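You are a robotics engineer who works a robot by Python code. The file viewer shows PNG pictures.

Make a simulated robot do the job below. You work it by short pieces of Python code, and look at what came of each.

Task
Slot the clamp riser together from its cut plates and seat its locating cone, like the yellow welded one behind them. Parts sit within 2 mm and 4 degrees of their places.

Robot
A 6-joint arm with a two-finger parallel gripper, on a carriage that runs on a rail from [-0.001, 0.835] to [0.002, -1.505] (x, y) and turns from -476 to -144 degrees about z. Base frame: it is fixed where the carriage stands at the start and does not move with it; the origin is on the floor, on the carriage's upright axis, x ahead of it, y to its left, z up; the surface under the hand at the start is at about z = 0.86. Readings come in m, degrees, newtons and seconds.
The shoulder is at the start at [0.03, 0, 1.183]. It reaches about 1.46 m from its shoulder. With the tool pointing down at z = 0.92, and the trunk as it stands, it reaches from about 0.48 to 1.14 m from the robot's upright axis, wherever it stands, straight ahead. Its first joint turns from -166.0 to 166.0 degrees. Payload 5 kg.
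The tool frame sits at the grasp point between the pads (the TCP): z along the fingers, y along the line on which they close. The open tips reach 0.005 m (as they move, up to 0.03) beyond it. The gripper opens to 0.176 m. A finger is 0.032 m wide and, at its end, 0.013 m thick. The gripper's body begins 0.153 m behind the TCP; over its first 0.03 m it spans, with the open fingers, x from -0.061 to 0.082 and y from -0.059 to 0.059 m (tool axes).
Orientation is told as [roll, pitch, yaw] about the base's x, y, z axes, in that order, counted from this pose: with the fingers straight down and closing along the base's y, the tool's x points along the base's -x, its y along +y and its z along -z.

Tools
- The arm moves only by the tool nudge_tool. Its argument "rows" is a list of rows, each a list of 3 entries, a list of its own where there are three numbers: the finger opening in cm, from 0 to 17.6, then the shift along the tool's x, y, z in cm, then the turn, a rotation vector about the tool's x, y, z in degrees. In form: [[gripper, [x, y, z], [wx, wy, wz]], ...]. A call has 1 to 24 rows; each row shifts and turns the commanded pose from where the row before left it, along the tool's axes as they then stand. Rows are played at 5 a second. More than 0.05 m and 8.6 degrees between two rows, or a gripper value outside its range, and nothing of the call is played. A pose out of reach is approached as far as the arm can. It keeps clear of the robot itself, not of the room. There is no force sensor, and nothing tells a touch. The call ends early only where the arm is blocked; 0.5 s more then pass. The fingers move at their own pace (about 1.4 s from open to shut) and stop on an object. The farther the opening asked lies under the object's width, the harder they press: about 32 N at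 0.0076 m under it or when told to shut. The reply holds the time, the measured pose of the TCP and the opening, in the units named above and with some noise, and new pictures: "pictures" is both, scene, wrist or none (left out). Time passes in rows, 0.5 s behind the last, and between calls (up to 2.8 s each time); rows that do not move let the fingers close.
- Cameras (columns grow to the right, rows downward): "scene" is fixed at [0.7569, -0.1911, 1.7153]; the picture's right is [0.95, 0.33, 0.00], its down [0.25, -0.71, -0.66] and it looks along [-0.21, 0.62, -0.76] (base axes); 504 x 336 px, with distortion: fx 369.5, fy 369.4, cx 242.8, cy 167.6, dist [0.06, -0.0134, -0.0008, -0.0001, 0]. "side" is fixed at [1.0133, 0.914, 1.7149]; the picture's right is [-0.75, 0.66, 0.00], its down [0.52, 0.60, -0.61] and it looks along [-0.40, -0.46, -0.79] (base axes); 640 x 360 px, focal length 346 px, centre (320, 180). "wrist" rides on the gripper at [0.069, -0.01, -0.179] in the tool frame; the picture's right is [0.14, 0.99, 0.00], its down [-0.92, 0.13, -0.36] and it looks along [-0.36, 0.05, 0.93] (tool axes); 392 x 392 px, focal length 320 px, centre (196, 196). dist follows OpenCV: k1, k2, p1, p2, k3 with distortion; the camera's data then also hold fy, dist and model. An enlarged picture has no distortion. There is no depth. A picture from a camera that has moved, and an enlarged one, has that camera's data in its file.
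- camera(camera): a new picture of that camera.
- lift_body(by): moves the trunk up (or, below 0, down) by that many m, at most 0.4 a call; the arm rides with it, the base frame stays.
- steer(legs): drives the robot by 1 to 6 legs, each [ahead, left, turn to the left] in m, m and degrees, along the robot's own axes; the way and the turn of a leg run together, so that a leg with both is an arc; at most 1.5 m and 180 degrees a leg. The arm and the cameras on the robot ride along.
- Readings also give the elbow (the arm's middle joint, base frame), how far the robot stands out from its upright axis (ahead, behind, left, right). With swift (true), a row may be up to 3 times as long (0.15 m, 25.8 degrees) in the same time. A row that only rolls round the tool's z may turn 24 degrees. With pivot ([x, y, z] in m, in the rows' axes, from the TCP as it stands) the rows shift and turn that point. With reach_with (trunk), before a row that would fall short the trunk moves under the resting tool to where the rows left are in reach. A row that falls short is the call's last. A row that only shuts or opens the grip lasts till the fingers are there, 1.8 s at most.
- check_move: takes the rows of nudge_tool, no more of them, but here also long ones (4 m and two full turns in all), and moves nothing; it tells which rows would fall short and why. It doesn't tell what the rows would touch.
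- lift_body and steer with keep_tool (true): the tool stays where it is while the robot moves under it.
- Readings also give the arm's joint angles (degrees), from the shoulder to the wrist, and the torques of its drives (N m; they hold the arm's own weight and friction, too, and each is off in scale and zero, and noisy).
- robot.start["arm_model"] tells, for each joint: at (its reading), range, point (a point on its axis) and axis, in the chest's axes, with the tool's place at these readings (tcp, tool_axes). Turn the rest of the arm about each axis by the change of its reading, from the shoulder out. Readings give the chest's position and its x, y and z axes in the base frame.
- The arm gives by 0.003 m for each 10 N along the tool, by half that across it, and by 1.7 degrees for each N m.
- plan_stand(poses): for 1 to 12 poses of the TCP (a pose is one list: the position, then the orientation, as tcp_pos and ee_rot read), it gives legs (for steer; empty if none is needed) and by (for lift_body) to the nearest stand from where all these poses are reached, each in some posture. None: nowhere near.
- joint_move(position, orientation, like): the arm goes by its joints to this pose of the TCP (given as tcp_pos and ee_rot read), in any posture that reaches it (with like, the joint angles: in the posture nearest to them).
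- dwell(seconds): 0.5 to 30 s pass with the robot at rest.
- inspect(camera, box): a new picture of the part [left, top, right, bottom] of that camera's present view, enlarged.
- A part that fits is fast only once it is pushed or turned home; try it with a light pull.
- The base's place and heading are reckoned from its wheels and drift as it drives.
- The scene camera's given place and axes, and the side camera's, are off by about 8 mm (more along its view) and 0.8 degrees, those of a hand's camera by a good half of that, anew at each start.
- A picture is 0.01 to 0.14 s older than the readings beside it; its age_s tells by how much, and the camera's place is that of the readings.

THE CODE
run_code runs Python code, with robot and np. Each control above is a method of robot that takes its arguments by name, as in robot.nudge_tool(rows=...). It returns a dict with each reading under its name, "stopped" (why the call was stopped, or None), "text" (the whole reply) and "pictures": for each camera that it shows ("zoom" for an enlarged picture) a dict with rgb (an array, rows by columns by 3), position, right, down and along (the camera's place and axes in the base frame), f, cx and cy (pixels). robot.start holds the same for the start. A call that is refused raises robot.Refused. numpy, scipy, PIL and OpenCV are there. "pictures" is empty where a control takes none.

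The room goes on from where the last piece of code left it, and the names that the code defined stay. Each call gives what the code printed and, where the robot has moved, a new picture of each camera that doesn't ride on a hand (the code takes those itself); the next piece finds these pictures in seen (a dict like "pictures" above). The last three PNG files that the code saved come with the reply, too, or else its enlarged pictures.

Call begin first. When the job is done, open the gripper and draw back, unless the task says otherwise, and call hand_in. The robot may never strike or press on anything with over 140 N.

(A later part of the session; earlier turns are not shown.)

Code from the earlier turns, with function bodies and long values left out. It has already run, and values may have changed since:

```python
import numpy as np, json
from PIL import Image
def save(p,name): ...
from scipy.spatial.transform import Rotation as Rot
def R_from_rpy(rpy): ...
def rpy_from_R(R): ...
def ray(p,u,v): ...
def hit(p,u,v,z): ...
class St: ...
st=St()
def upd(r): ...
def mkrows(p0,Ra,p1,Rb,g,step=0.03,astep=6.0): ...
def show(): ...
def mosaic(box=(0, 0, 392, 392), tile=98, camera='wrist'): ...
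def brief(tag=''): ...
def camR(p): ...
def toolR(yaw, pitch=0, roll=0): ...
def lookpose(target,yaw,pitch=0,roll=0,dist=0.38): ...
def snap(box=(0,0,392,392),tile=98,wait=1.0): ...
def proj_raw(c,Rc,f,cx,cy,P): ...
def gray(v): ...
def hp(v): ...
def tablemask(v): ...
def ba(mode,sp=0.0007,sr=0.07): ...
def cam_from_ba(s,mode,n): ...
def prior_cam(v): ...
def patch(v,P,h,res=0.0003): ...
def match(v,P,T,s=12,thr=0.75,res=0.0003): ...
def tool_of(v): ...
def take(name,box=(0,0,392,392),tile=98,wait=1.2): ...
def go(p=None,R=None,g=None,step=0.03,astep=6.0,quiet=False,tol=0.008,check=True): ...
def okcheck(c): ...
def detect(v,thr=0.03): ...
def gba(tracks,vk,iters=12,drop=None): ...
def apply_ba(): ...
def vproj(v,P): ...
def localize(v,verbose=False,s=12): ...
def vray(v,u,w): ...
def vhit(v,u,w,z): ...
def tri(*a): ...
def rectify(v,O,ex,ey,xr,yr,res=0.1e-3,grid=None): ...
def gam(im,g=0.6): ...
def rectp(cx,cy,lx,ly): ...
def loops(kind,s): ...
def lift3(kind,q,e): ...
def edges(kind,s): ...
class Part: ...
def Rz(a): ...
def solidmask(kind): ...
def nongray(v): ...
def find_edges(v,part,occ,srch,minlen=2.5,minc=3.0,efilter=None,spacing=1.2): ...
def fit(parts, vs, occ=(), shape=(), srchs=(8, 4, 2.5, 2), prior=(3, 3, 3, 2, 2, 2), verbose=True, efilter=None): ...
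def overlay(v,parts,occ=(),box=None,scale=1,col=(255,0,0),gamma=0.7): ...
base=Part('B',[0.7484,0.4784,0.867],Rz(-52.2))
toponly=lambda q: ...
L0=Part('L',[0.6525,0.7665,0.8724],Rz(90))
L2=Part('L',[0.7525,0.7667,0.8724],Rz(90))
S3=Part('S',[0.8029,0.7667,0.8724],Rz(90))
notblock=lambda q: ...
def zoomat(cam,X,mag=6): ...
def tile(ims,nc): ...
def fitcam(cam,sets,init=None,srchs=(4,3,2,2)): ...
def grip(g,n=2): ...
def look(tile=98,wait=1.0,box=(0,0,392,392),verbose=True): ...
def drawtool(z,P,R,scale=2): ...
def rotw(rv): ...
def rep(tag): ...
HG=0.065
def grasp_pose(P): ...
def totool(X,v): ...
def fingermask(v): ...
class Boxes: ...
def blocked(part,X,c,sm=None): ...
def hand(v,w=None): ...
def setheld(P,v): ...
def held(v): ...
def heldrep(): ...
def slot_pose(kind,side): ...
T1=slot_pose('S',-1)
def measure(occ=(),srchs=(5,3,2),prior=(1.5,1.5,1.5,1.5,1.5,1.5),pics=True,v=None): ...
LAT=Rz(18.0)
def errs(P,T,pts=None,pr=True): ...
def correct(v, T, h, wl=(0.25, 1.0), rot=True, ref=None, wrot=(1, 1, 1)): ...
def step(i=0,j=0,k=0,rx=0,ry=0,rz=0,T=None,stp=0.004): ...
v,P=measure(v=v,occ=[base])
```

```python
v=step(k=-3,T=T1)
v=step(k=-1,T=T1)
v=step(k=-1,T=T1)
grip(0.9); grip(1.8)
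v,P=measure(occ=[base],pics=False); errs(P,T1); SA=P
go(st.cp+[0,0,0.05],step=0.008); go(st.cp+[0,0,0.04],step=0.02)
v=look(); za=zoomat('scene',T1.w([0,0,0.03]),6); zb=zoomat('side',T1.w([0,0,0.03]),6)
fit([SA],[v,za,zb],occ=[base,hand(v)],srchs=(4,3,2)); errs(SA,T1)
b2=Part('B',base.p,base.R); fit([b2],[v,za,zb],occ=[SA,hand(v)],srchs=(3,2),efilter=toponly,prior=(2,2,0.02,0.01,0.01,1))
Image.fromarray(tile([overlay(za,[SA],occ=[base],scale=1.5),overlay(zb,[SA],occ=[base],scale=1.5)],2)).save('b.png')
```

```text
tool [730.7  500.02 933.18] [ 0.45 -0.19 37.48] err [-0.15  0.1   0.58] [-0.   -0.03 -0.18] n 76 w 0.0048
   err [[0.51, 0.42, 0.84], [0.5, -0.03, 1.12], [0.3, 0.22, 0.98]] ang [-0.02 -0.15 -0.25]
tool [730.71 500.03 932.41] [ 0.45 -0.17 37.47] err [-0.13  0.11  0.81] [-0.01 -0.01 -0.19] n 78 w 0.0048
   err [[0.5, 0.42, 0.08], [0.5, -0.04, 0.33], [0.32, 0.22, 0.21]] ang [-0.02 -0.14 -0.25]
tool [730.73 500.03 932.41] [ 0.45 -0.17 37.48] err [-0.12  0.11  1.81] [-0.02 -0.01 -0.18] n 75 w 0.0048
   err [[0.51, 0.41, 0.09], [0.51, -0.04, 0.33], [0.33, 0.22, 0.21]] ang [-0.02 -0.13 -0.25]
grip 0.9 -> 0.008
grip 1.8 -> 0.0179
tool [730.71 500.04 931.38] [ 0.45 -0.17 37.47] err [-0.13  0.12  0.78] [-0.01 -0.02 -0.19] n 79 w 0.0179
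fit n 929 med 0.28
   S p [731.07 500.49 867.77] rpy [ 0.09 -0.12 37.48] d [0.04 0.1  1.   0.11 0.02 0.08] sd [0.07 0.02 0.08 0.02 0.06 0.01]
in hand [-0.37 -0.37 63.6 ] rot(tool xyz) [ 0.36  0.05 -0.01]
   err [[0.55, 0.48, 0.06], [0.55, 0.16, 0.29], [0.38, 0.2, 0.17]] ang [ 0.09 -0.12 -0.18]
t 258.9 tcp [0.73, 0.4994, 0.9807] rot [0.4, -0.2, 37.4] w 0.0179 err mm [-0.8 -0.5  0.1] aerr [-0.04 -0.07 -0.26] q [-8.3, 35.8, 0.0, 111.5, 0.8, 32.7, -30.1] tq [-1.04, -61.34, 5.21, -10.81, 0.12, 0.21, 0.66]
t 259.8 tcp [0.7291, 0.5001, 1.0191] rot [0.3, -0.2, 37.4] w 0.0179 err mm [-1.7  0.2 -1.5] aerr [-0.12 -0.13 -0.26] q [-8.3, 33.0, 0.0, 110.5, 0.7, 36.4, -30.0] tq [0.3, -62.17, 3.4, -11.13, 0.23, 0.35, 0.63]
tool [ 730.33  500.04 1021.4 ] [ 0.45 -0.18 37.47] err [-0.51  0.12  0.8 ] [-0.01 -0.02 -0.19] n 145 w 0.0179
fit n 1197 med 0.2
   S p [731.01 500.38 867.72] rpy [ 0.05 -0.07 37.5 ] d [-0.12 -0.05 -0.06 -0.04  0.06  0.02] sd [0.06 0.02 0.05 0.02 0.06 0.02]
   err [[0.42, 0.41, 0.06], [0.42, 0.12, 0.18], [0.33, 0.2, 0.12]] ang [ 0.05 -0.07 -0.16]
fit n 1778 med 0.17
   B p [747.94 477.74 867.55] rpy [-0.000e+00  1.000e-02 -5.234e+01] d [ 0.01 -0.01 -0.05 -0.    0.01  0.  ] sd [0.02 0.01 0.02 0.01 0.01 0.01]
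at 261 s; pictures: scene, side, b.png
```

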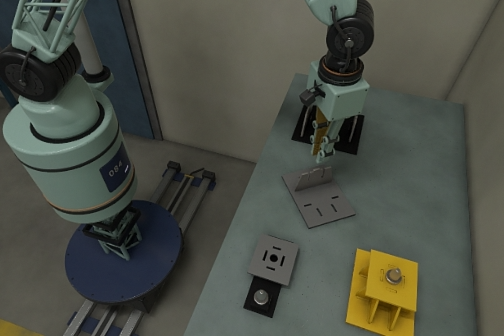

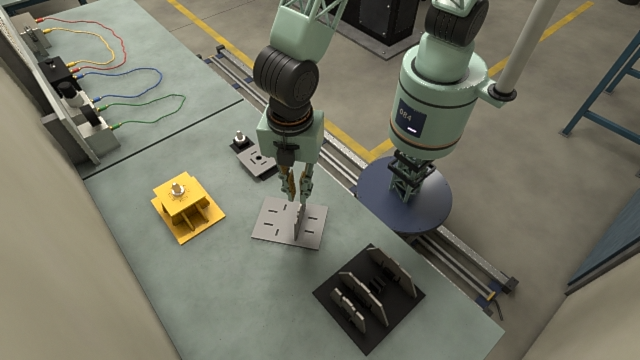

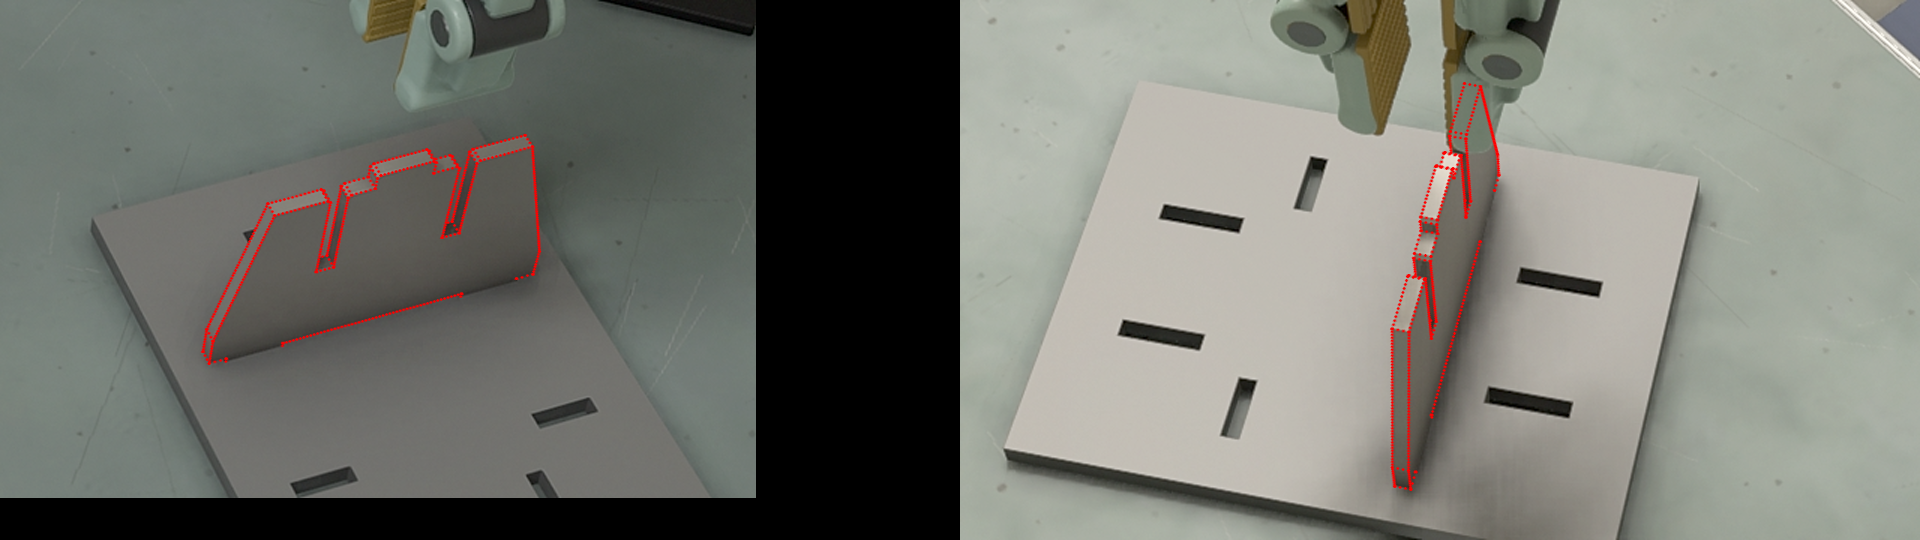

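```python
upd(robot.dwell(seconds=0.5)); show(); print(st.cp,st.g,SA)
assert np.linalg.norm(st.p-np.array([0.7303,0.5000,1.0214]))<0.004 and np.linalg.norm(st.p-st.cp)<0.004
def center_on(P,h,yoff=-0.0003):
    # bring the TCP to h above the part's origin, the finger middle on the plate's plane
    for it in range(3):
        v=look(); d=(P.w([0,0,h])-(v['P']+v['R']@[0,yoff,0]))*1e3; best=None
        for i in range(-2,3):
            for j in range(-2,3):
                s_=np.round(d@LAT)+[i,j,0]; e=(LAT@s_-d)@P.R; c=(0.35*e[0])**2+e[1]**2+(0.03 if s_[:2].any() else 0)
                if best is None or c<best[0]: best=(c,s_,e)
        if abs(d[2])<0.8: best[1][2]=0
        print('   off',(-d@P.R).round(2),'step',best[1])
        if not best[1].any() or it==2: return v
        go(st.cp+LAT@best[1]*1e-3,step=0.008,quiet=True)
grip(2.2)
gp=grasp_pose(S3)
go(gp+[0,0,0.10],toolR(90.1)); go(gp+[0,0,0.045],step=0.015)
v=center_on(S3,HG+0.045)
S3b=Part('S',S3.p,S3.R); fit([S3b],[v],occ=[L0,L2,hand(v)],srchs=(4,2),prior=(1,1,0.05,0.05,0.05,0.5),efilter=notblock)
Image.fromarray(overlay(v,[S3],occ=[L0,L2,hand(v)],box=(400,200,1200,1100),scale=1.0)).save('a.png')
```

```text
t 261.3 tcp [0.7306, 0.4998, 1.0212] rot [0.4, -0.1, 37.4] w 0.0179 err mm [-0.2 -0.1  0.6] aerr [-0.1   0.01 -0.26] q [-8.3, 33.0, 0.0, 110.3, 0.7, 36.7, -30.0] tq [-0.84, -60.32, 4.52, -9.34, 0.1, 0.42, 0.7]
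[0.73084251 0.49991974 1.0206    ] 1.8 S p [731.01 500.38 867.72] rpy [ 0.05 -0.07 37.5 ]
grip 2.2 -> 0.022
t 265.2 tcp [0.8019, 0.7666, 1.0392] rot [0.1, 0.1, 89.9] w 0.022 err mm [-0.6 -0.   1.5] aerr [-0.1  0.1 -0.2] q [-25.9, 41.9, 0.0, 88.1, -0.1, 50.1, -64.4] tq [0.19, -73.87, 4.91, -12.6, 0.09, 0.5, 0.51]
t 266.4 tcp [0.8003, 0.7667, 0.9828] rot [0.1, 0.0, 89.8] w 0.022 err mm [-2.2  0.1  0.1] aerr [ 0.   0.1 -0.3] q [-25.7, 44.8, 0.0, 89.8, 0.1, 45.6, -64.6] tq [1.39, -72.02, 3.86, -11.4, 0.1, 0.6, 0.48]
tool [802.19 766.8  983.83] [ 7.000e-02 -1.000e-01  8.996e+01] err [-0.3   0.17  1.14] [ 0.1   0.07 -0.14] n 66 w 0.022
   off [ 0.14 -0.05  1.14] step [ 0.  0. -1.]
tool [802.19 766.78 982.83] [ 8.000e-02 -1.000e-01  8.996e+01] err [-0.29  0.16  1.14] [ 0.1   0.08 -0.14] n 70 w 0.022
   off [ 0.13 -0.05  0.14] step [0. 0. 0.]
fit n 330 med 0.23
   S p [802.51 766.53 872.68] rpy [-2.00e-02  4.00e-02  9.01e+01] d [-0.04  0.04 -0.01  0.03 -0.01  0.04] sd [0.06 0.02 0.05 0.02 0.04 0.02]
at 269 s; pictures: scene, side, a.png
```

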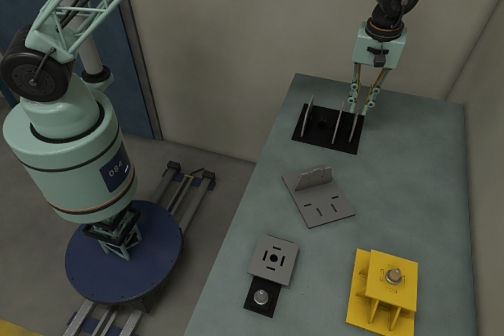

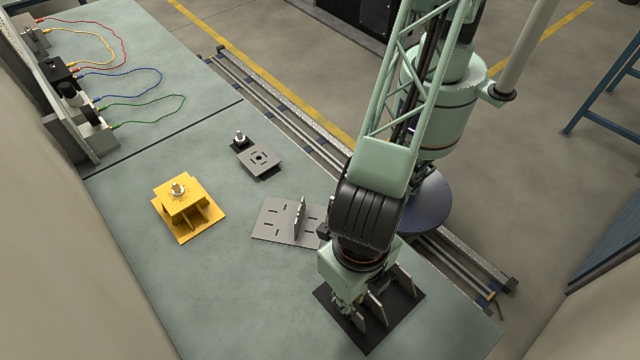

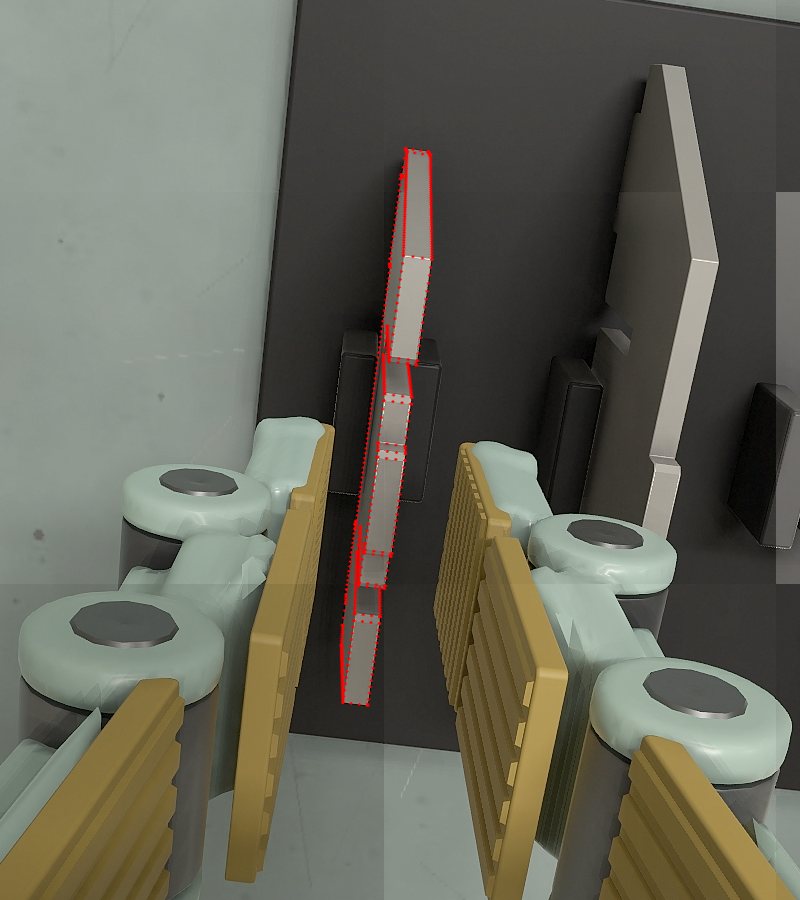

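```python
def pick(P,occ):
    go(st.cp+[0,0,-0.045],step=0.008); v=center_on(P,HG)
    grip(1.0); grip(0.0)
    assert 0.003<st.w<0.007
    v=look(); setheld(P,v); v,Q=measure(v=v,occ=occ,pics=False,srchs=(4,3,2))
    go(st.cp+[0,0,0.03],step=0.005); go(st.cp+[0,0,0.08],step=0.015)
pick(S3,[L0,L2])
T2=slot_pose('S',1); print(T2)
go(T2.w([0,0,HG+0.115]),toolR(37.66),step=0.02,astep=4)
v,P=measure(occ=[SA]); errs(P,T2)
```

```text
t 270.3 tcp [0.8014, 0.7674, 0.9362] rot [0.2, 0.0, 90.0] w 0.022 err mm [-1.1  0.8 -0.5] aerr [-0.   0.2 -0.1] q [-25.7, 47.5, 0.0, 90.8, 0.1, 41.8, -64.6] tq [-0.35, -75.57, 5.33, -12.44, 0.15, 0.62, 0.57]
tool [802.36 766.98 937.27] [ 6.000e-02 -8.000e-02  8.996e+01] err [-0.13  0.36  0.57] [ 0.08  0.06 -0.14] n 42 w 0.022
   off [ 0.36 -0.17 -0.43] step [0. 0. 0.]
grip 1.0 -> 0.0098
grip 0.0 -> 0.0049
tool [802.33 767.01 937.22] [ 8.e-02 -6.e-02  9.e+01] err [-0.15  0.38  0.53] [ 0.06  0.08 -0.1 ] n 42 w 0.0049
fit n 463 med 0.2
   S p [802.57 766.54 872.8 ] rpy [-2.000e-01  2.000e-02  8.996e+01] d [-0.03 -0.02  0.11 -0.14 -0.02 -0.11] sd [0.08 0.03 0.17 0.03 0.07 0.02]
in hand [ 0.54 -0.32 64.42] rot(tool xyz) [0.27 0.09 0.04]
t 277.0 tcp [0.8019, 0.7665, 0.9669] rot [0.1, -0.1, 90.0] w 0.0049 err mm [-0.6 -0.1  0.2] aerr [ 0.1  0.1 -0.1] q [-25.7, 45.6, 0.0, 90.3, 0.1, 44.1, -64.6] tq [0.38, -77.79, 6.28, -12.36, 0.44, 0.43, 0.56]
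t 278.6 tcp [0.8024, 0.7658, 1.0473] rot [0.1, -0.1, 90.0] w 0.0049 err mm [-0.1 -0.8  0.6] aerr [ 0.1  0.1 -0.1] q [-25.7, 41.3, 0.0, 87.9, 0.1, 50.8, -64.6] tq [1.38, -76.69, 3.95, -14.68, 0.29, 0.5, 0.77]
S p [765.06 455.59 867.6 ] rpy [ 0.    0.   37.66]
t 282.3 tcp [0.7645, 0.4559, 1.0486] rot [-0.1, 0.1, 37.8] w 0.0049 err mm [-0.6  0.3  1. ] aerr [-0.14  0.02  0.14] q [-4.7, 33.1, 0.0, 105.5, 0.0, 41.5, -33.3] tq [-0.74, -64.97, 4.83, -13.33, 0.22, 0.51, 0.78]
tool [ 764.11  456.13 1048.69] [ 1.100e-01 -3.000e-02  3.776e+01] err [-0.95  0.54  1.09] [0.1  0.04 0.1 ] n 152 w 0.0049
fit n 759 med 0.25
   S p [763.78 455.85 984.73] rpy [ 1.100e-01 -3.000e-02  3.772e+01] d [ 0.08  0.17  0.46  0.27 -0.09  0.  ] sd [0.06 0.02 0.06 0.03 0.05 0.02]
in hand [ 0.46 -0.14 63.96] rot(tool xyz) [-0.   -0.    0.04]
   err [[-0.84, 0.95, 117.1], [-0.84, 1.05, 117.16], [-0.89, 0.85, 117.13]] ang [ 0.11 -0.03  0.06]
at 283 s; pictures: scene, side, a.png, b.png
```

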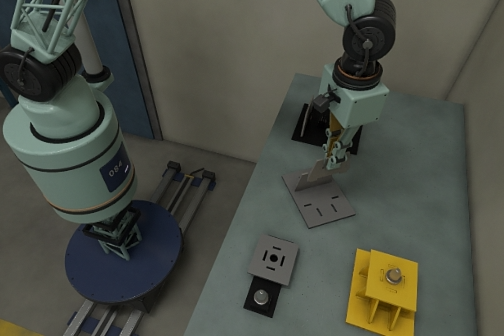

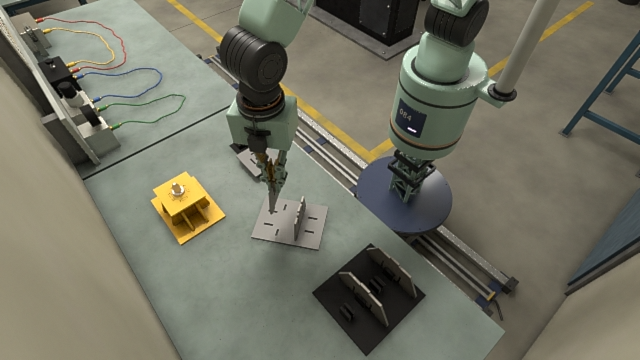

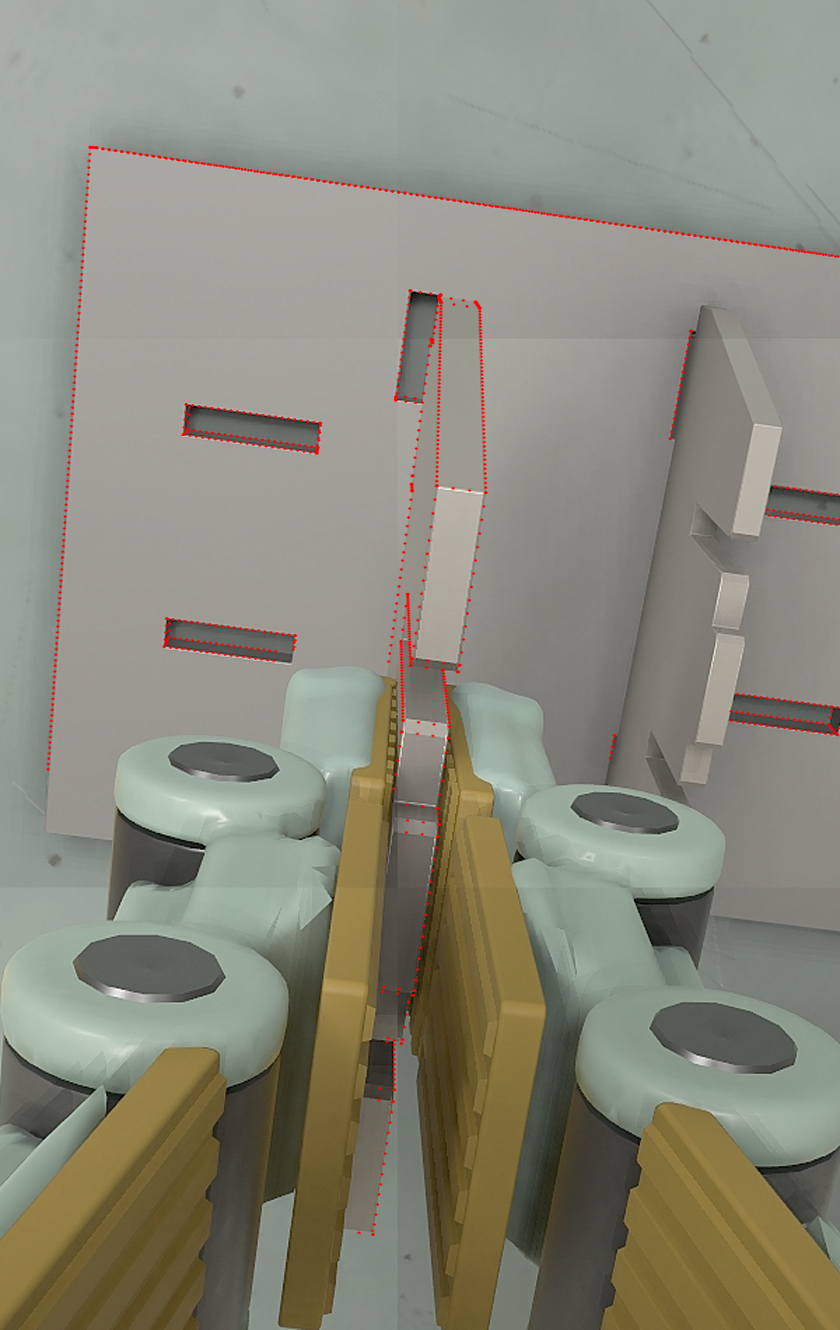

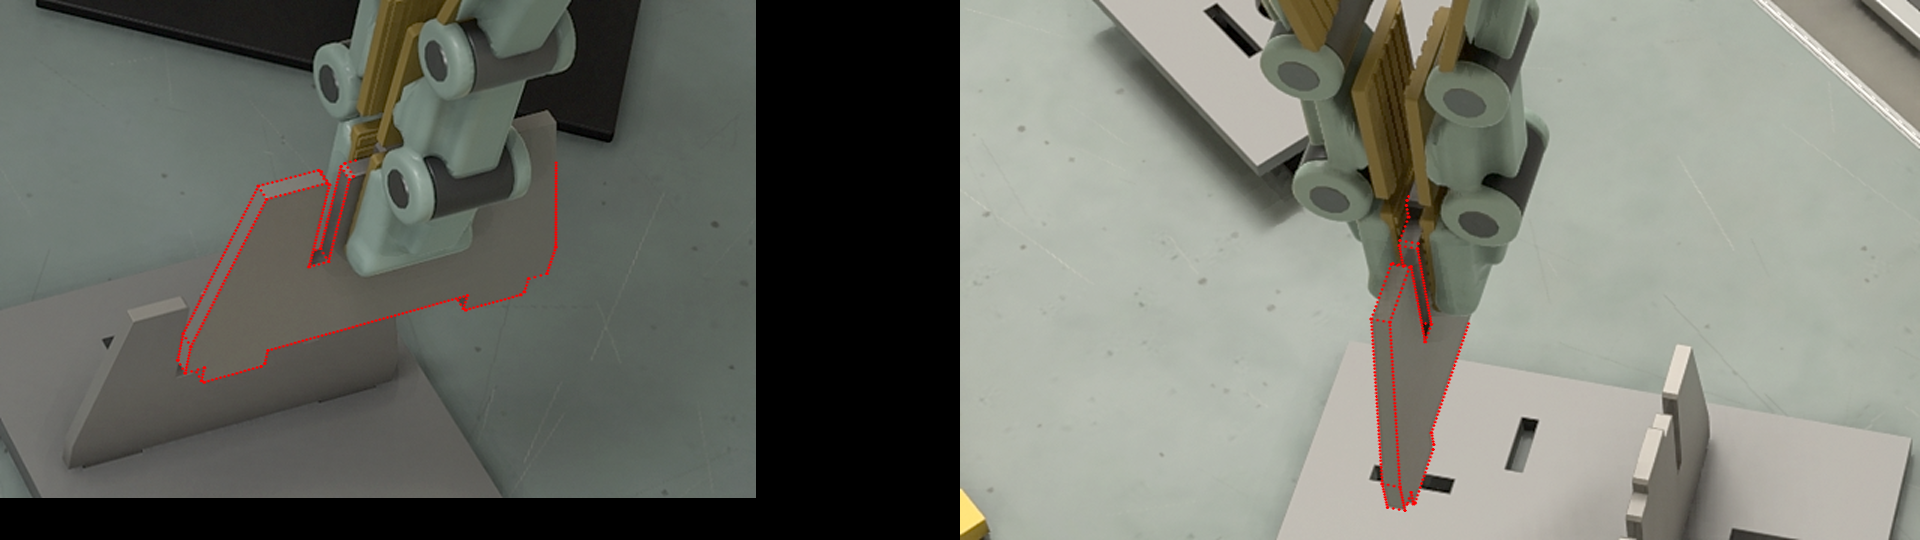

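```python
go(st.cp+[0,0,-0.097],step=0.015)
v,P=measure(occ=[SA,base],pics=False); errs(P,T2)
correct(v,T2,0.014,wl=(0.35,1)); v=look(); errs(held(v),T2)
correct(v,T2,0.010,wl=(0.35,1)); v,P=measure(occ=[SA,base]); errs(P,T2)
```

```text
t 285.2 tcp [0.7644, 0.4565, 0.95] rot [-0.1, 0.0, 37.8] w 0.0049 err mm [-0.7  0.9 -0.6] aerr [-0.08 -0.06  0.14] q [-4.7, 39.5, 0.0, 108.3, 0.0, 32.2, -33.4] tq [-0.92, -67.54, 5.16, -9.95, 0.49, 0.22, 0.44]
tool [763.9  456.23 950.83] [ 1.100e-01 -3.000e-02  3.776e+01] err [-1.15  0.64  0.23] [0.1  0.04 0.1 ] n 91 w 0.0049
fit n 776 med 0.22
   S p [763.57 455.94 886.58] rpy [1.500e-01 2.000e-02 3.773e+01] d [-0.02 -0.   -0.29  0.04  0.05  0.01] sd [0.05 0.03 0.07 0.03 0.05 0.02]
in hand [ 0.48 -0.14 64.25] rot(tool xyz) [-0.04  0.05  0.03]
   err [[-0.96, 1.14, 18.99], [-0.96, 1.27, 18.96], [-0.94, 1.01, 18.98]] ang [0.15 0.02 0.07]
   step [ 1. -1. -5.] turn [0. 0. 0.] predict [-0.36 -0.07 -0.02]
tool [765.45 455.63 946.36] [ 0.11 -0.04 37.76] err [-0.87  0.69  0.76] [0.11 0.04 0.1 ] n 83 w 0.0049
   err [[-0.1, -0.28, 14.53], [-0.1, -0.14, 14.5], [-0.09, -0.41, 14.51]] ang [0.15 0.01 0.07]
   step [ 0.  0. -5.] turn [0. 0. 0.] predict [-0.1  -0.21 -0.49]
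tool [765.08 455.54 941.01] [ 1.000e-01 -3.000e-02  3.776e+01] err [-1.24  0.6   0.41] [0.1  0.04 0.1 ] n 84 w 0.0049
fit n 779 med 0.21
   S p [764.76 455.24 876.8 ] rpy [1.400e-01 2.000e-02 3.771e+01] d [ 0.01 -0.01  0.03  0.   -0.   -0.02] sd [0.05 0.03 0.07 0.03 0.05 0.02]
in hand [ 0.47 -0.16 64.22] rot(tool xyz) [-0.04  0.04  0.05]
   err [[-0.45, -0.12, 9.21], [-0.45, -0.03, 9.18], [-0.43, -0.27, 9.19]] ang [0.14 0.02 0.05]
at 290 s; pictures: scene, side, a.png, b.png
```

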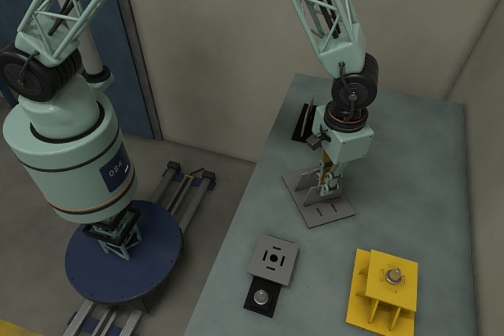

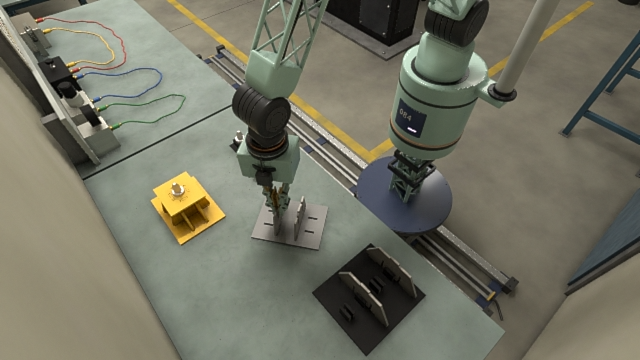

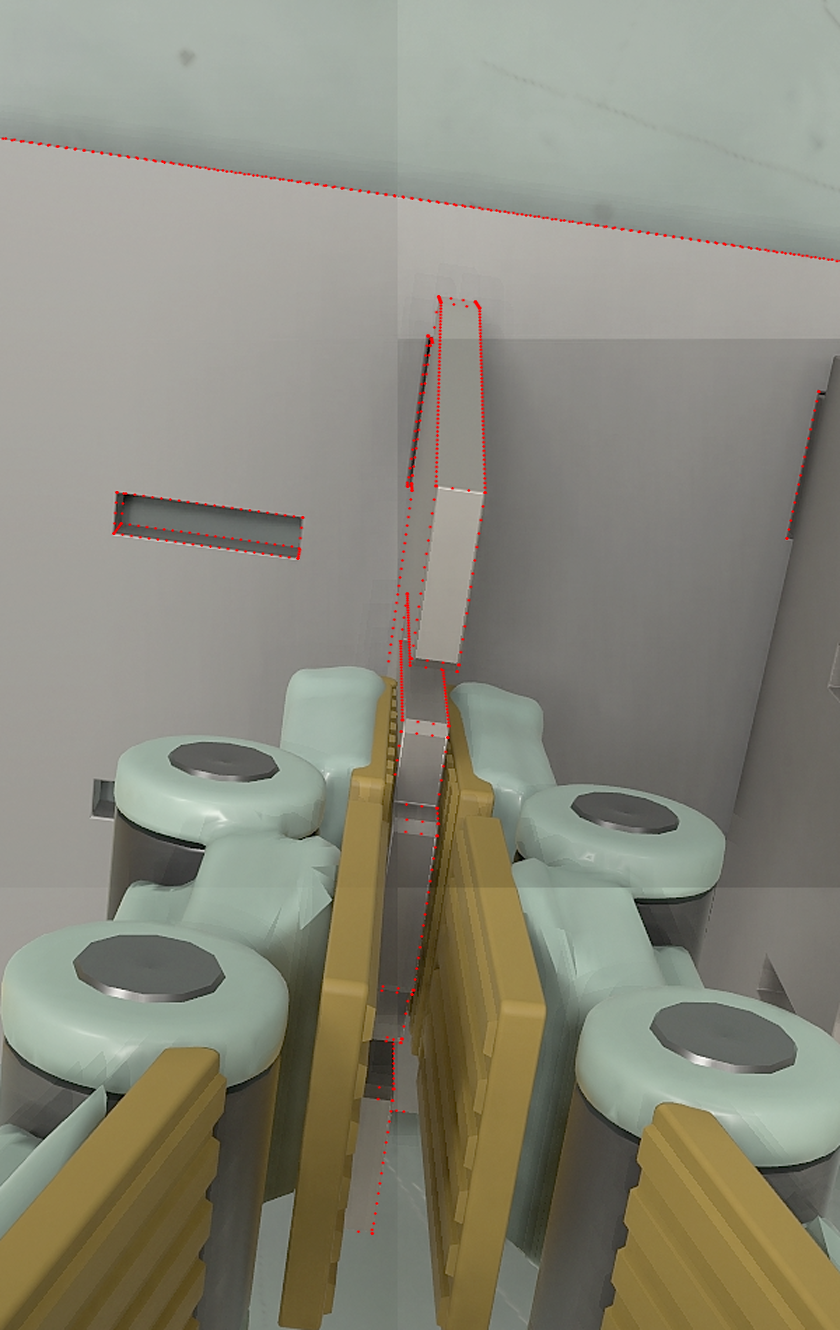

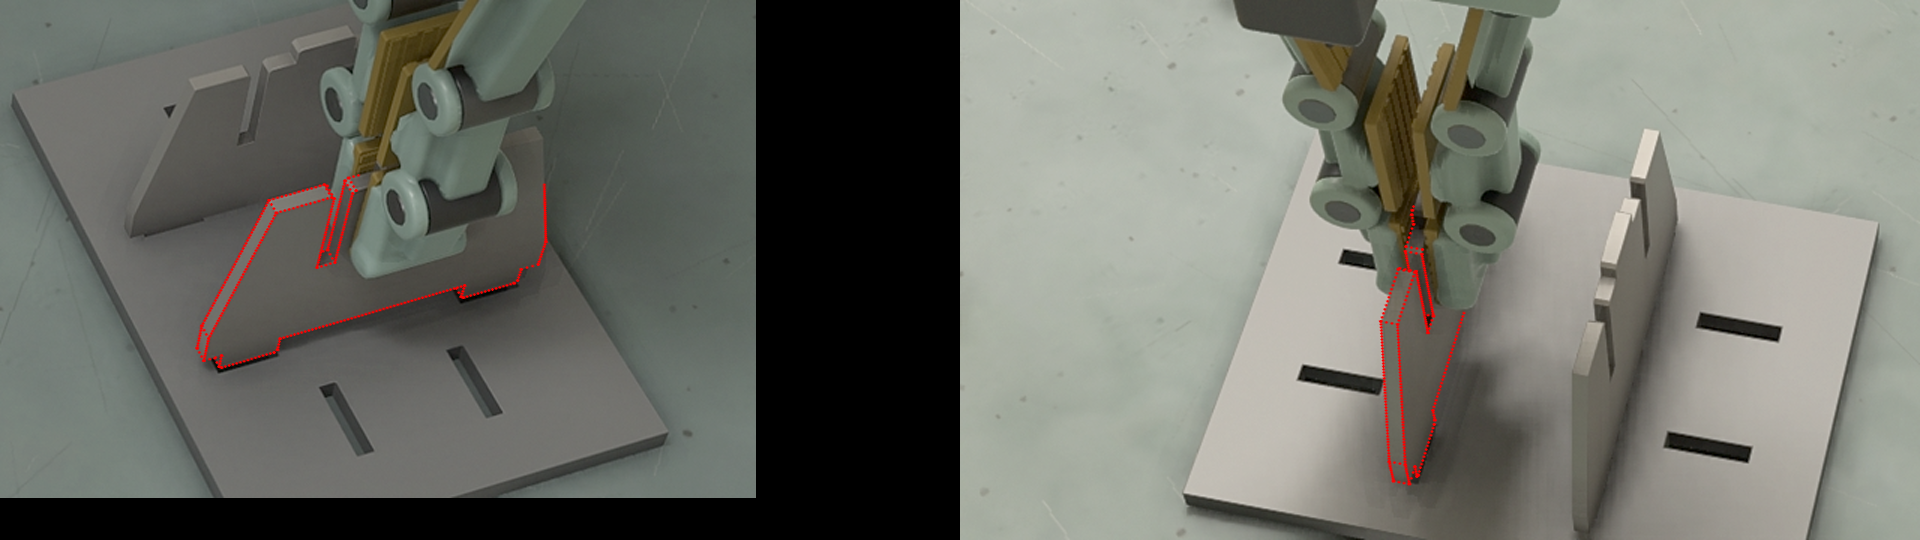

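```python
v=step(k=-3,T=T2)
v=step(k=-2,T=T2)
e,a=errs(held(v),T2,pr=False); assert e[:2,2].max()<5.2
v=step(i=1,k=-2,T=T2)
v,P=measure(v=v,occ=[SA,base]); errs(P,T2)
```

```text
tool [765.19 455.53 938.1 ] [ 1.100e-01 -3.000e-02  3.776e+01] err [-1.12  0.59  0.5 ] [0.1  0.04 0.1 ] n 81 w 0.0049
   err [[-0.36, -0.19, 6.29], [-0.36, -0.1, 6.27], [-0.34, -0.34, 6.28]] ang [0.15 0.01 0.05]
tool [765.35 455.58 935.91] [ 1.000e-01 -3.000e-02  3.775e+01] err [-0.97  0.63  0.31] [0.1  0.04 0.09] n 79 w 0.0049
   err [[-0.21, -0.25, 4.1], [-0.21, -0.17, 4.08], [-0.19, -0.4, 4.09]] ang [0.14 0.01 0.05]
tool [766.16 455.87 933.97] [ 0.15  0.06 37.73] err [-1.11  0.62  0.37] [0.08 0.14 0.06] n 76 w 0.0049
   err [[0.5, -0.43, 2.24], [0.5, -0.4, 2.06], [0.64, -0.67, 2.15]] ang [0.19 0.1  0.02]
fit n 704 med 0.25
   S p [765.79 455.56 869.72] rpy [ 0.16  0.05 37.67] d [ 0.05 -0.03 -0.03 -0.03 -0.05 -0.01] sd [0.07 0.03 0.08 0.03 0.06 0.02]
in hand [ 0.42 -0.19 64.25] rot(tool xyz) [-0.01 -0.01  0.06]
   err [[0.56, -0.45, 2.17], [0.56, -0.44, 2.07], [0.63, -0.66, 2.12]] ang [0.16 0.05 0.01]
at 294 s; pictures: scene, side, a.png, b.png
```

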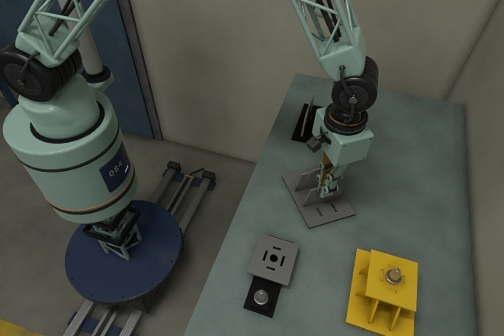

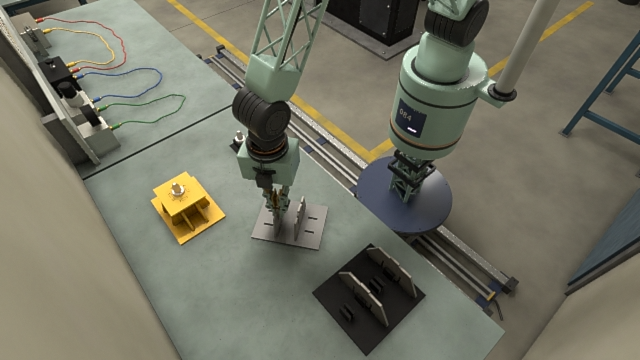

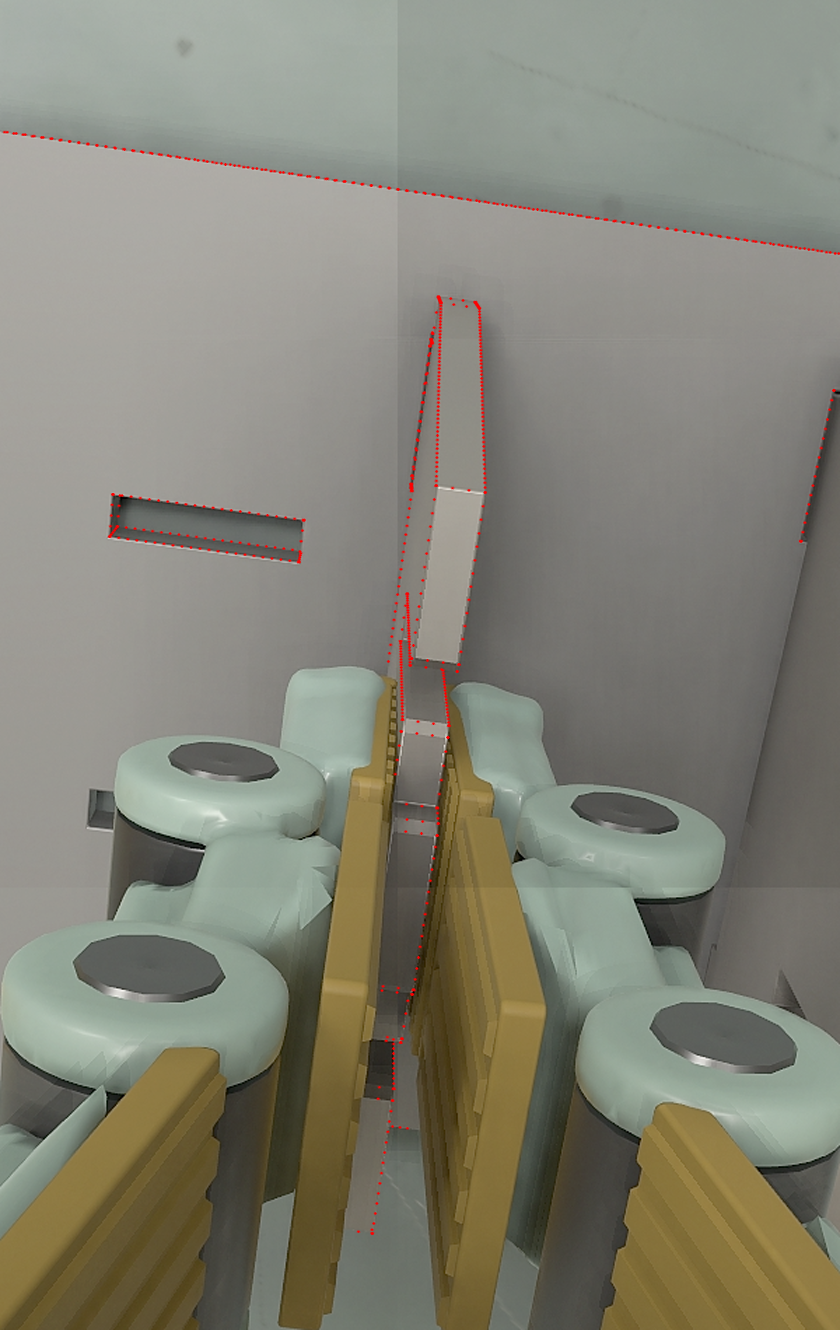

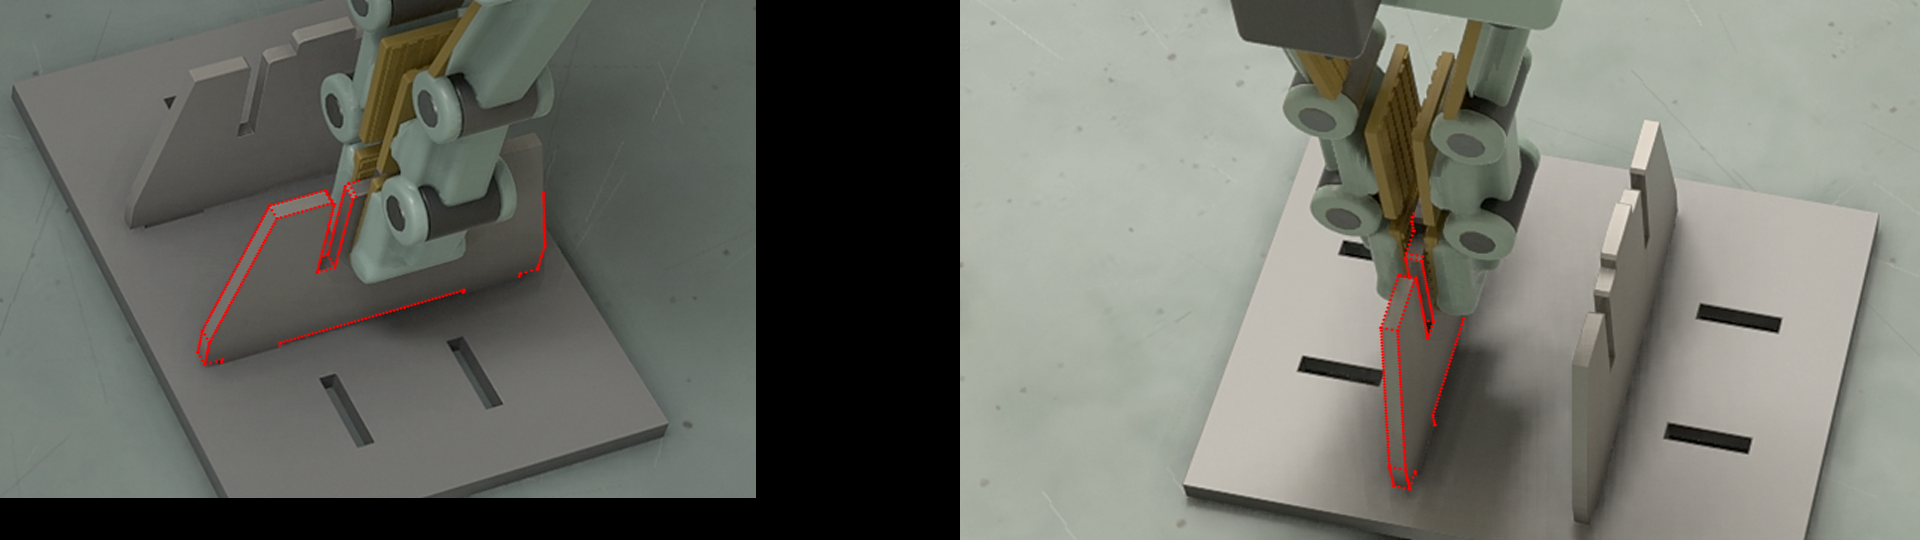

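```python
v=step(k=-2,T=T2)
v=step(k=-1,T=T2)
SB=held(v)
grip(0.9); grip(1.8)
go(st.cp+[0,0,0.05],step=0.008); go(st.cp+[0,0,0.04],step=0.02)
def survey(parts,targets,ctr=None,pics=True):
    v=look(); ctr=base.w([0,0,0.03]) if ctr is None else ctr; za=zoomat('scene',ctr,5); zb=zoomat('side',ctr,5)
    fit(parts,[v,za,zb],occ=[base,hand(v)],srchs=(4,3,2))
    b2=Part('B',base.p,base.R); fit([b2],[v,za,zb],occ=list(parts)+[hand(v)],srchs=(3,2),efilter=toponly,prior=(2,2,0.02,0.01,0.01,1))
    for p_,t_ in zip(parts,targets): errs(p_,t_)
    if pics: Image.fromarray(tile([overlay(za,parts,occ=[base,hand(v)],scale=1.5),overlay(zb,parts,occ=[base,hand(v)],scale=1.5)],2)).save('b.png')
    return v,b2
v,b2=survey([SA,SB],[T1,T2])
```

```text
tool [766.11 455.79 932.16] [1.100e-01 1.000e-02 3.773e+01] err [-1.16  0.54  0.56] [0.08 0.07 0.07] n 76 w 0.0049
   err [[0.53, -0.54, 0.31], [0.53, -0.52, 0.31], [0.53, -0.69, 0.31]] ang [ 0.12 -0.    0.01]
tool [766.09 455.81 932.13] [ 1.000e-01 -2.000e-02  3.773e+01] err [-1.18  0.55  1.53] [0.09 0.05 0.07] n 71 w 0.0049
   err [[0.55, -0.52, 0.26], [0.55, -0.51, 0.3], [0.52, -0.67, 0.28]] ang [ 0.11 -0.02  0.01]
grip 0.9 -> 0.0082
grip 1.8 -> 0.018
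t 301.7 tcp [0.7654, 0.4555, 0.9803] rot [-0.1, 0.0, 37.8] w 0.018 err mm [-1.9  0.2 -0.3] aerr [-0.08 -0.06  0.14] q [-4.7, 37.5, 0.0, 107.5, 0.1, 35.1, -33.4] tq [-1.29, -66.18, 4.67, -9.27, 0.21, 0.47, 0.6]
t 302.5 tcp [0.7653, 0.4555, 1.0204] rot [-0.1, -0.1, 37.7] w 0.018 err mm [-2.   0.2 -0.2] aerr [-0.02 -0.14  0.04] q [-4.6, 34.8, 0.0, 106.4, 0.1, 38.7, -33.5] tq [0.13, -66.11, 3.91, -13.48, 0.23, 0.36, 0.68]
tool [ 765.86  454.93 1021.57] [ 1.000e-01 -1.000e-02  3.774e+01] err [-1.41 -0.32  0.97] [0.09 0.05 0.08] n 149 w 0.018
fit n 2274 med 0.21
   S p [730.97 500.35 867.77] rpy [ 0.04 -0.04 37.6 ] d [-0.04  0.    0.05 -0.    0.02  0.1 ] sd [0.06 0.03 0.08 0.03 0.06 0.03]
   S p [765.73 455.68 867.77] rpy [ 0.06 -0.12 37.73] d [ 0.04  0.19 -0.11 -0.05 -0.1   0.06] sd [0.07 0.03 0.06 0.03 0.07 0.02]
fit n 1791 med 0.13
   B p [748.02 477.78 867.55] rpy [ -0.    -0.   -52.31] d [ 0.02  0.07 -0.05 -0.   -0.    0.03] sd [0.02 0.01 0.02 0.01 0.01 0.01]
   err [[0.38, 0.32, 0.13], [0.38, 0.21, 0.21], [0.32, 0.21, 0.17]] ang [ 0.04 -0.04 -0.06]
   err [[0.6, -0.4, 0.06], [0.6, -0.27, 0.28], [0.44, -0.42, 0.17]] ang [ 0.06 -0.12  0.07]
at 303 s; pictures: scene, side, b.png
```

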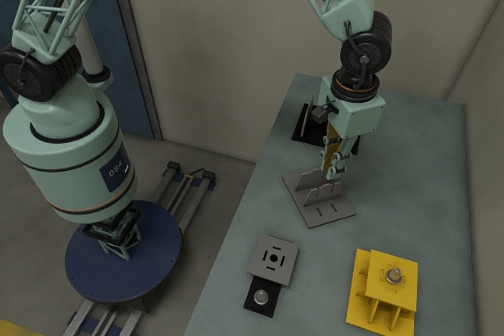

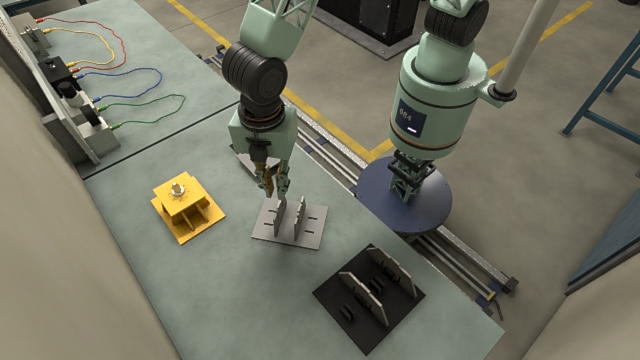

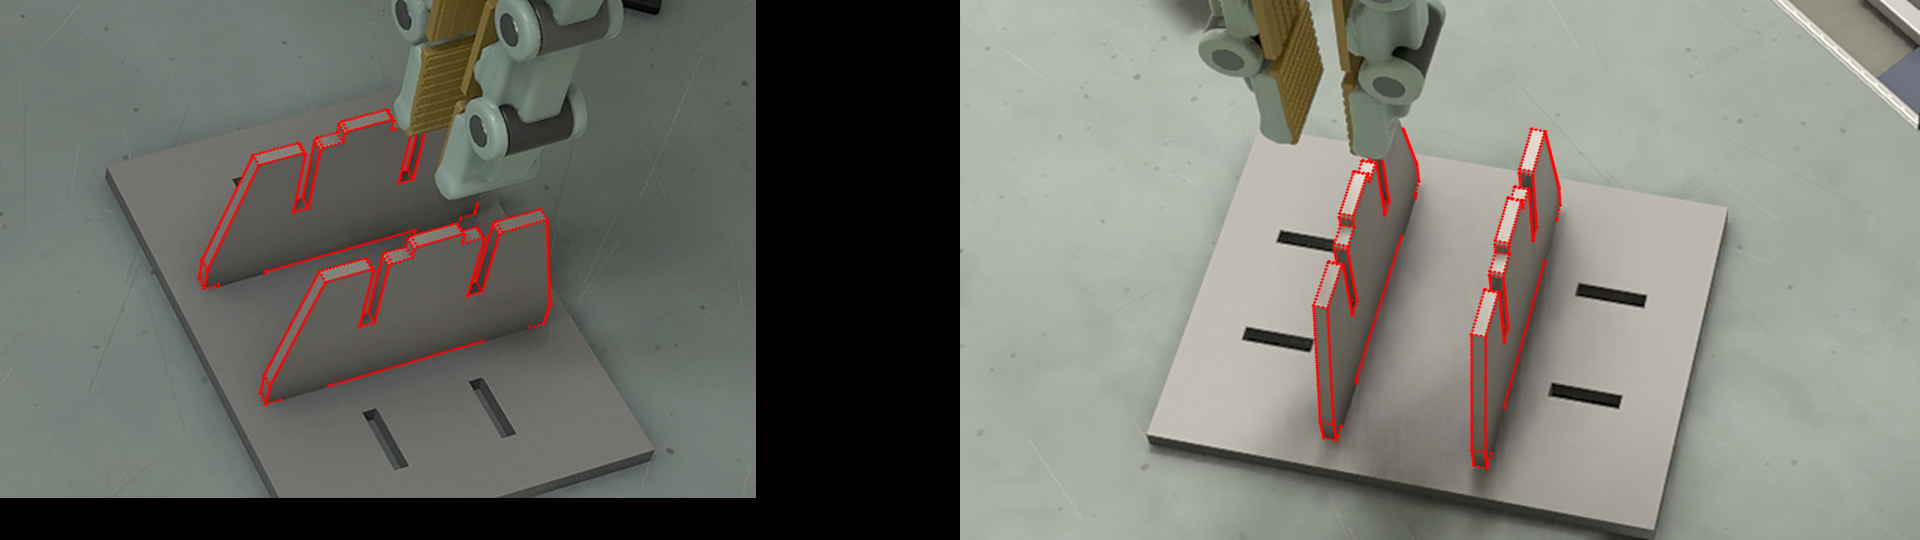

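```python
base.p=np.array([b2.p[0],b2.p[1],0.8677]); base.R=Rz(-52.32)
T1=slot_pose('S',-1); T2=slot_pose('S',1)
grip(2.2)
gp=grasp_pose(L2)
go(gp+[0,0,0.10],toolR(90.1)); go(gp+[0,0,0.045],step=0.015)
v=center_on(L2,HG+0.045)
Q=Part('L',L2.p,L2.R); fit([Q],[v],occ=[L0,hand(v)],srchs=(4,2),prior=(1,1,0.05,0.05,0.05,0.5),efilter=notblock)
assert np.linalg.norm(Q.p-L2.p)<0.0006
pick(L2,[L0])
T3=slot_pose('L',1); print(T3)
go(T3.w([0,0,HG+0.115]),toolR(127.68),step=0.02,astep=4)
v,P=measure(occ=[SA,SB]); errs(P,T3)
```

```text
grip 2.2 -> 0.0219
t 307.5 tcp [0.7524, 0.7683, 1.0382] rot [-0.1, 0.5, 90.2] w 0.0219 err mm [-0.   1.8  0.5] aerr [-0.5 -0.1  0.1] q [-27.5, 38.6, 0.0, 95.1, -0.7, 46.4, -62.5] tq [-0.97, -69.67, 4.25, -12.67, -0.14, 0.41, 0.64]
t 308.7 tcp [0.7532, 0.7667, 0.9844] rot [0.0, 0.1, 89.9] w 0.0219 err mm [0.8 0.2 1.7] aerr [-0.1 -0.  -0.2] q [-27.3, 41.7, 0.0, 96.7, -0.1, 41.6, -63.0] tq [0.19, -68.79, 5.39, -11.54, 0.06, 0.36, 0.69]
tool [753.15 766.74 984.59] [-5.000e-02 -1.000e-02  9.005e+01] err [0.7  0.23 1.87] [ 0.01 -0.05 -0.05] n 61 w 0.0219
   off [ 0.21 -1.04  1.86] step [-1.  0. -2.]
tool [752.22 766.46 982.57] [-4.000e-02  1.000e-02  9.004e+01] err [0.73 0.26 1.84] [-0.01 -0.04 -0.06] n 61 w 0.0219
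   off [-0.06 -0.11 -0.16] step [0. 0. 0.]
fit n 357 med 0.23
   L p [752.45 766.45 872.72] rpy [-2.00e-02  1.00e-02  9.01e+01] d [-0.04  0.04 -0.01  0.02 -0.01  0.02] sd [0.07 0.02 0.05 0.02 0.04 0.01]
t 312.7 tcp [0.7511, 0.7671, 0.9366] rot [0.0, 0.1, 89.9] w 0.0219 err mm [-0.4  0.9  0.9] aerr [-0.1 -0.  -0.2] q [-27.3, 44.6, 0.0, 98.0, -0.1, 37.4, -62.9] tq [-0.88, -74.06, 6.12, -10.87, 0.06, 0.41, 0.54]
tool [751.63 766.3  936.77] [-5.000e-02 -0.000e+00  9.005e+01] err [0.14 0.1  1.04] [ 0.01 -0.05 -0.05] n 37 w 0.0219
   off [-0.21  0.51 -0.96] step [1. 1. 1.]
tool [752.25 767.6  937.77] [-5.000e-02 -1.000e-02  9.004e+01] err [0.12 0.14 1.04] [ 0.01 -0.05 -0.06] n 41 w 0.0219
   off [ 1.09 -0.11  0.04] step [0. 0. 0.]
grip 1.0 -> 0.0099
grip 0.0 -> 0.0048
tool [752.22 767.61 937.69] [-5.000e-02  1.000e-02  9.006e+01] err [0.09 0.15 0.96] [-0.01 -0.05 -0.04] n 38 w 0.0048
fit n 686 med 0.12
   L p [752.48 766.53 872.54] rpy [-2.300e-01 -1.000e-02  9.004e+01] d [ 0.04  0.01 -0.19 -0.19 -0.02 -0.04] sd [0.05 0.02 0.12 0.02 0.06 0.02]
in hand [ 1.07 -0.2  65.15] rot(tool xyz) [ 0.18 -0.02  0.02]
t 320.8 tcp [0.7511, 0.7671, 0.9661] rot [-0.1, 0.0, 89.9] w 0.0048 err mm [-1.  -0.4 -0.6] aerr [ 0.  -0.1 -0.2] q [-27.3, 42.7, 0.0, 97.3, -0.1, 39.9, -62.9] tq [0.53, -74.98, 4.72, -12.19, -0.11, 0.21, 0.59]
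t 322.4 tcp [0.7521, 0.7679, 1.0474] rot [-0.1, 0.0, 89.9] w 0.0048 err mm [-0.   0.4  0.7] aerr [ 0.  -0.1 -0.2] q [-27.3, 38.1, 0.0, 95.0, -0.1, 46.9, -62.9] tq [0.04, -73.46, 4.06, -13.21, 0.15, 0.44, 0.52]
L p [765.43 491.22 867.7 ] rpy [  0.     0.   127.68]
t 325.6 tcp [0.7645, 0.4906, 1.0493] rot [0.0, -0.1, 127.3] w 0.0048 err mm [-0.9 -0.6  1.6] aerr [ 0.08  0.06 -0.38] q [-7.3, 33.3, 0.0, 105.0, 0.2, 41.9, -120.4] tq [0.32, -66.8, 5.76, -11.77, 1.0, 0.17, 0.26]
tool [ 764.57  490.92 1049.1 ] [  0.31   0.13 127.32] err [-0.85 -0.31  1.4 ] [-0.29  0.16 -0.36] n 104 w 0.0048
fit n 1060 med 0.24
   L p [765.35 489.85 984.74] rpy [-2.0000e-02  1.1000e-01  1.2721e+02] d [-0.1  -0.12  0.79 -0.15 -0.01 -0.09] sd [0.03 0.02 0.04 0.02 0.04 0.02]
in hand [ 1.17 -0.32 64.36] rot(tool xyz) [ 0.33 -0.02  0.11]
   err [[-1.05, 1.49, 117.18], [-1.06, 0.3, 116.9], [-0.9, 0.92, 117.04]] ang [-0.02  0.11 -0.47]
at 327 s; pictures: scene, side, a.png, b.png
```

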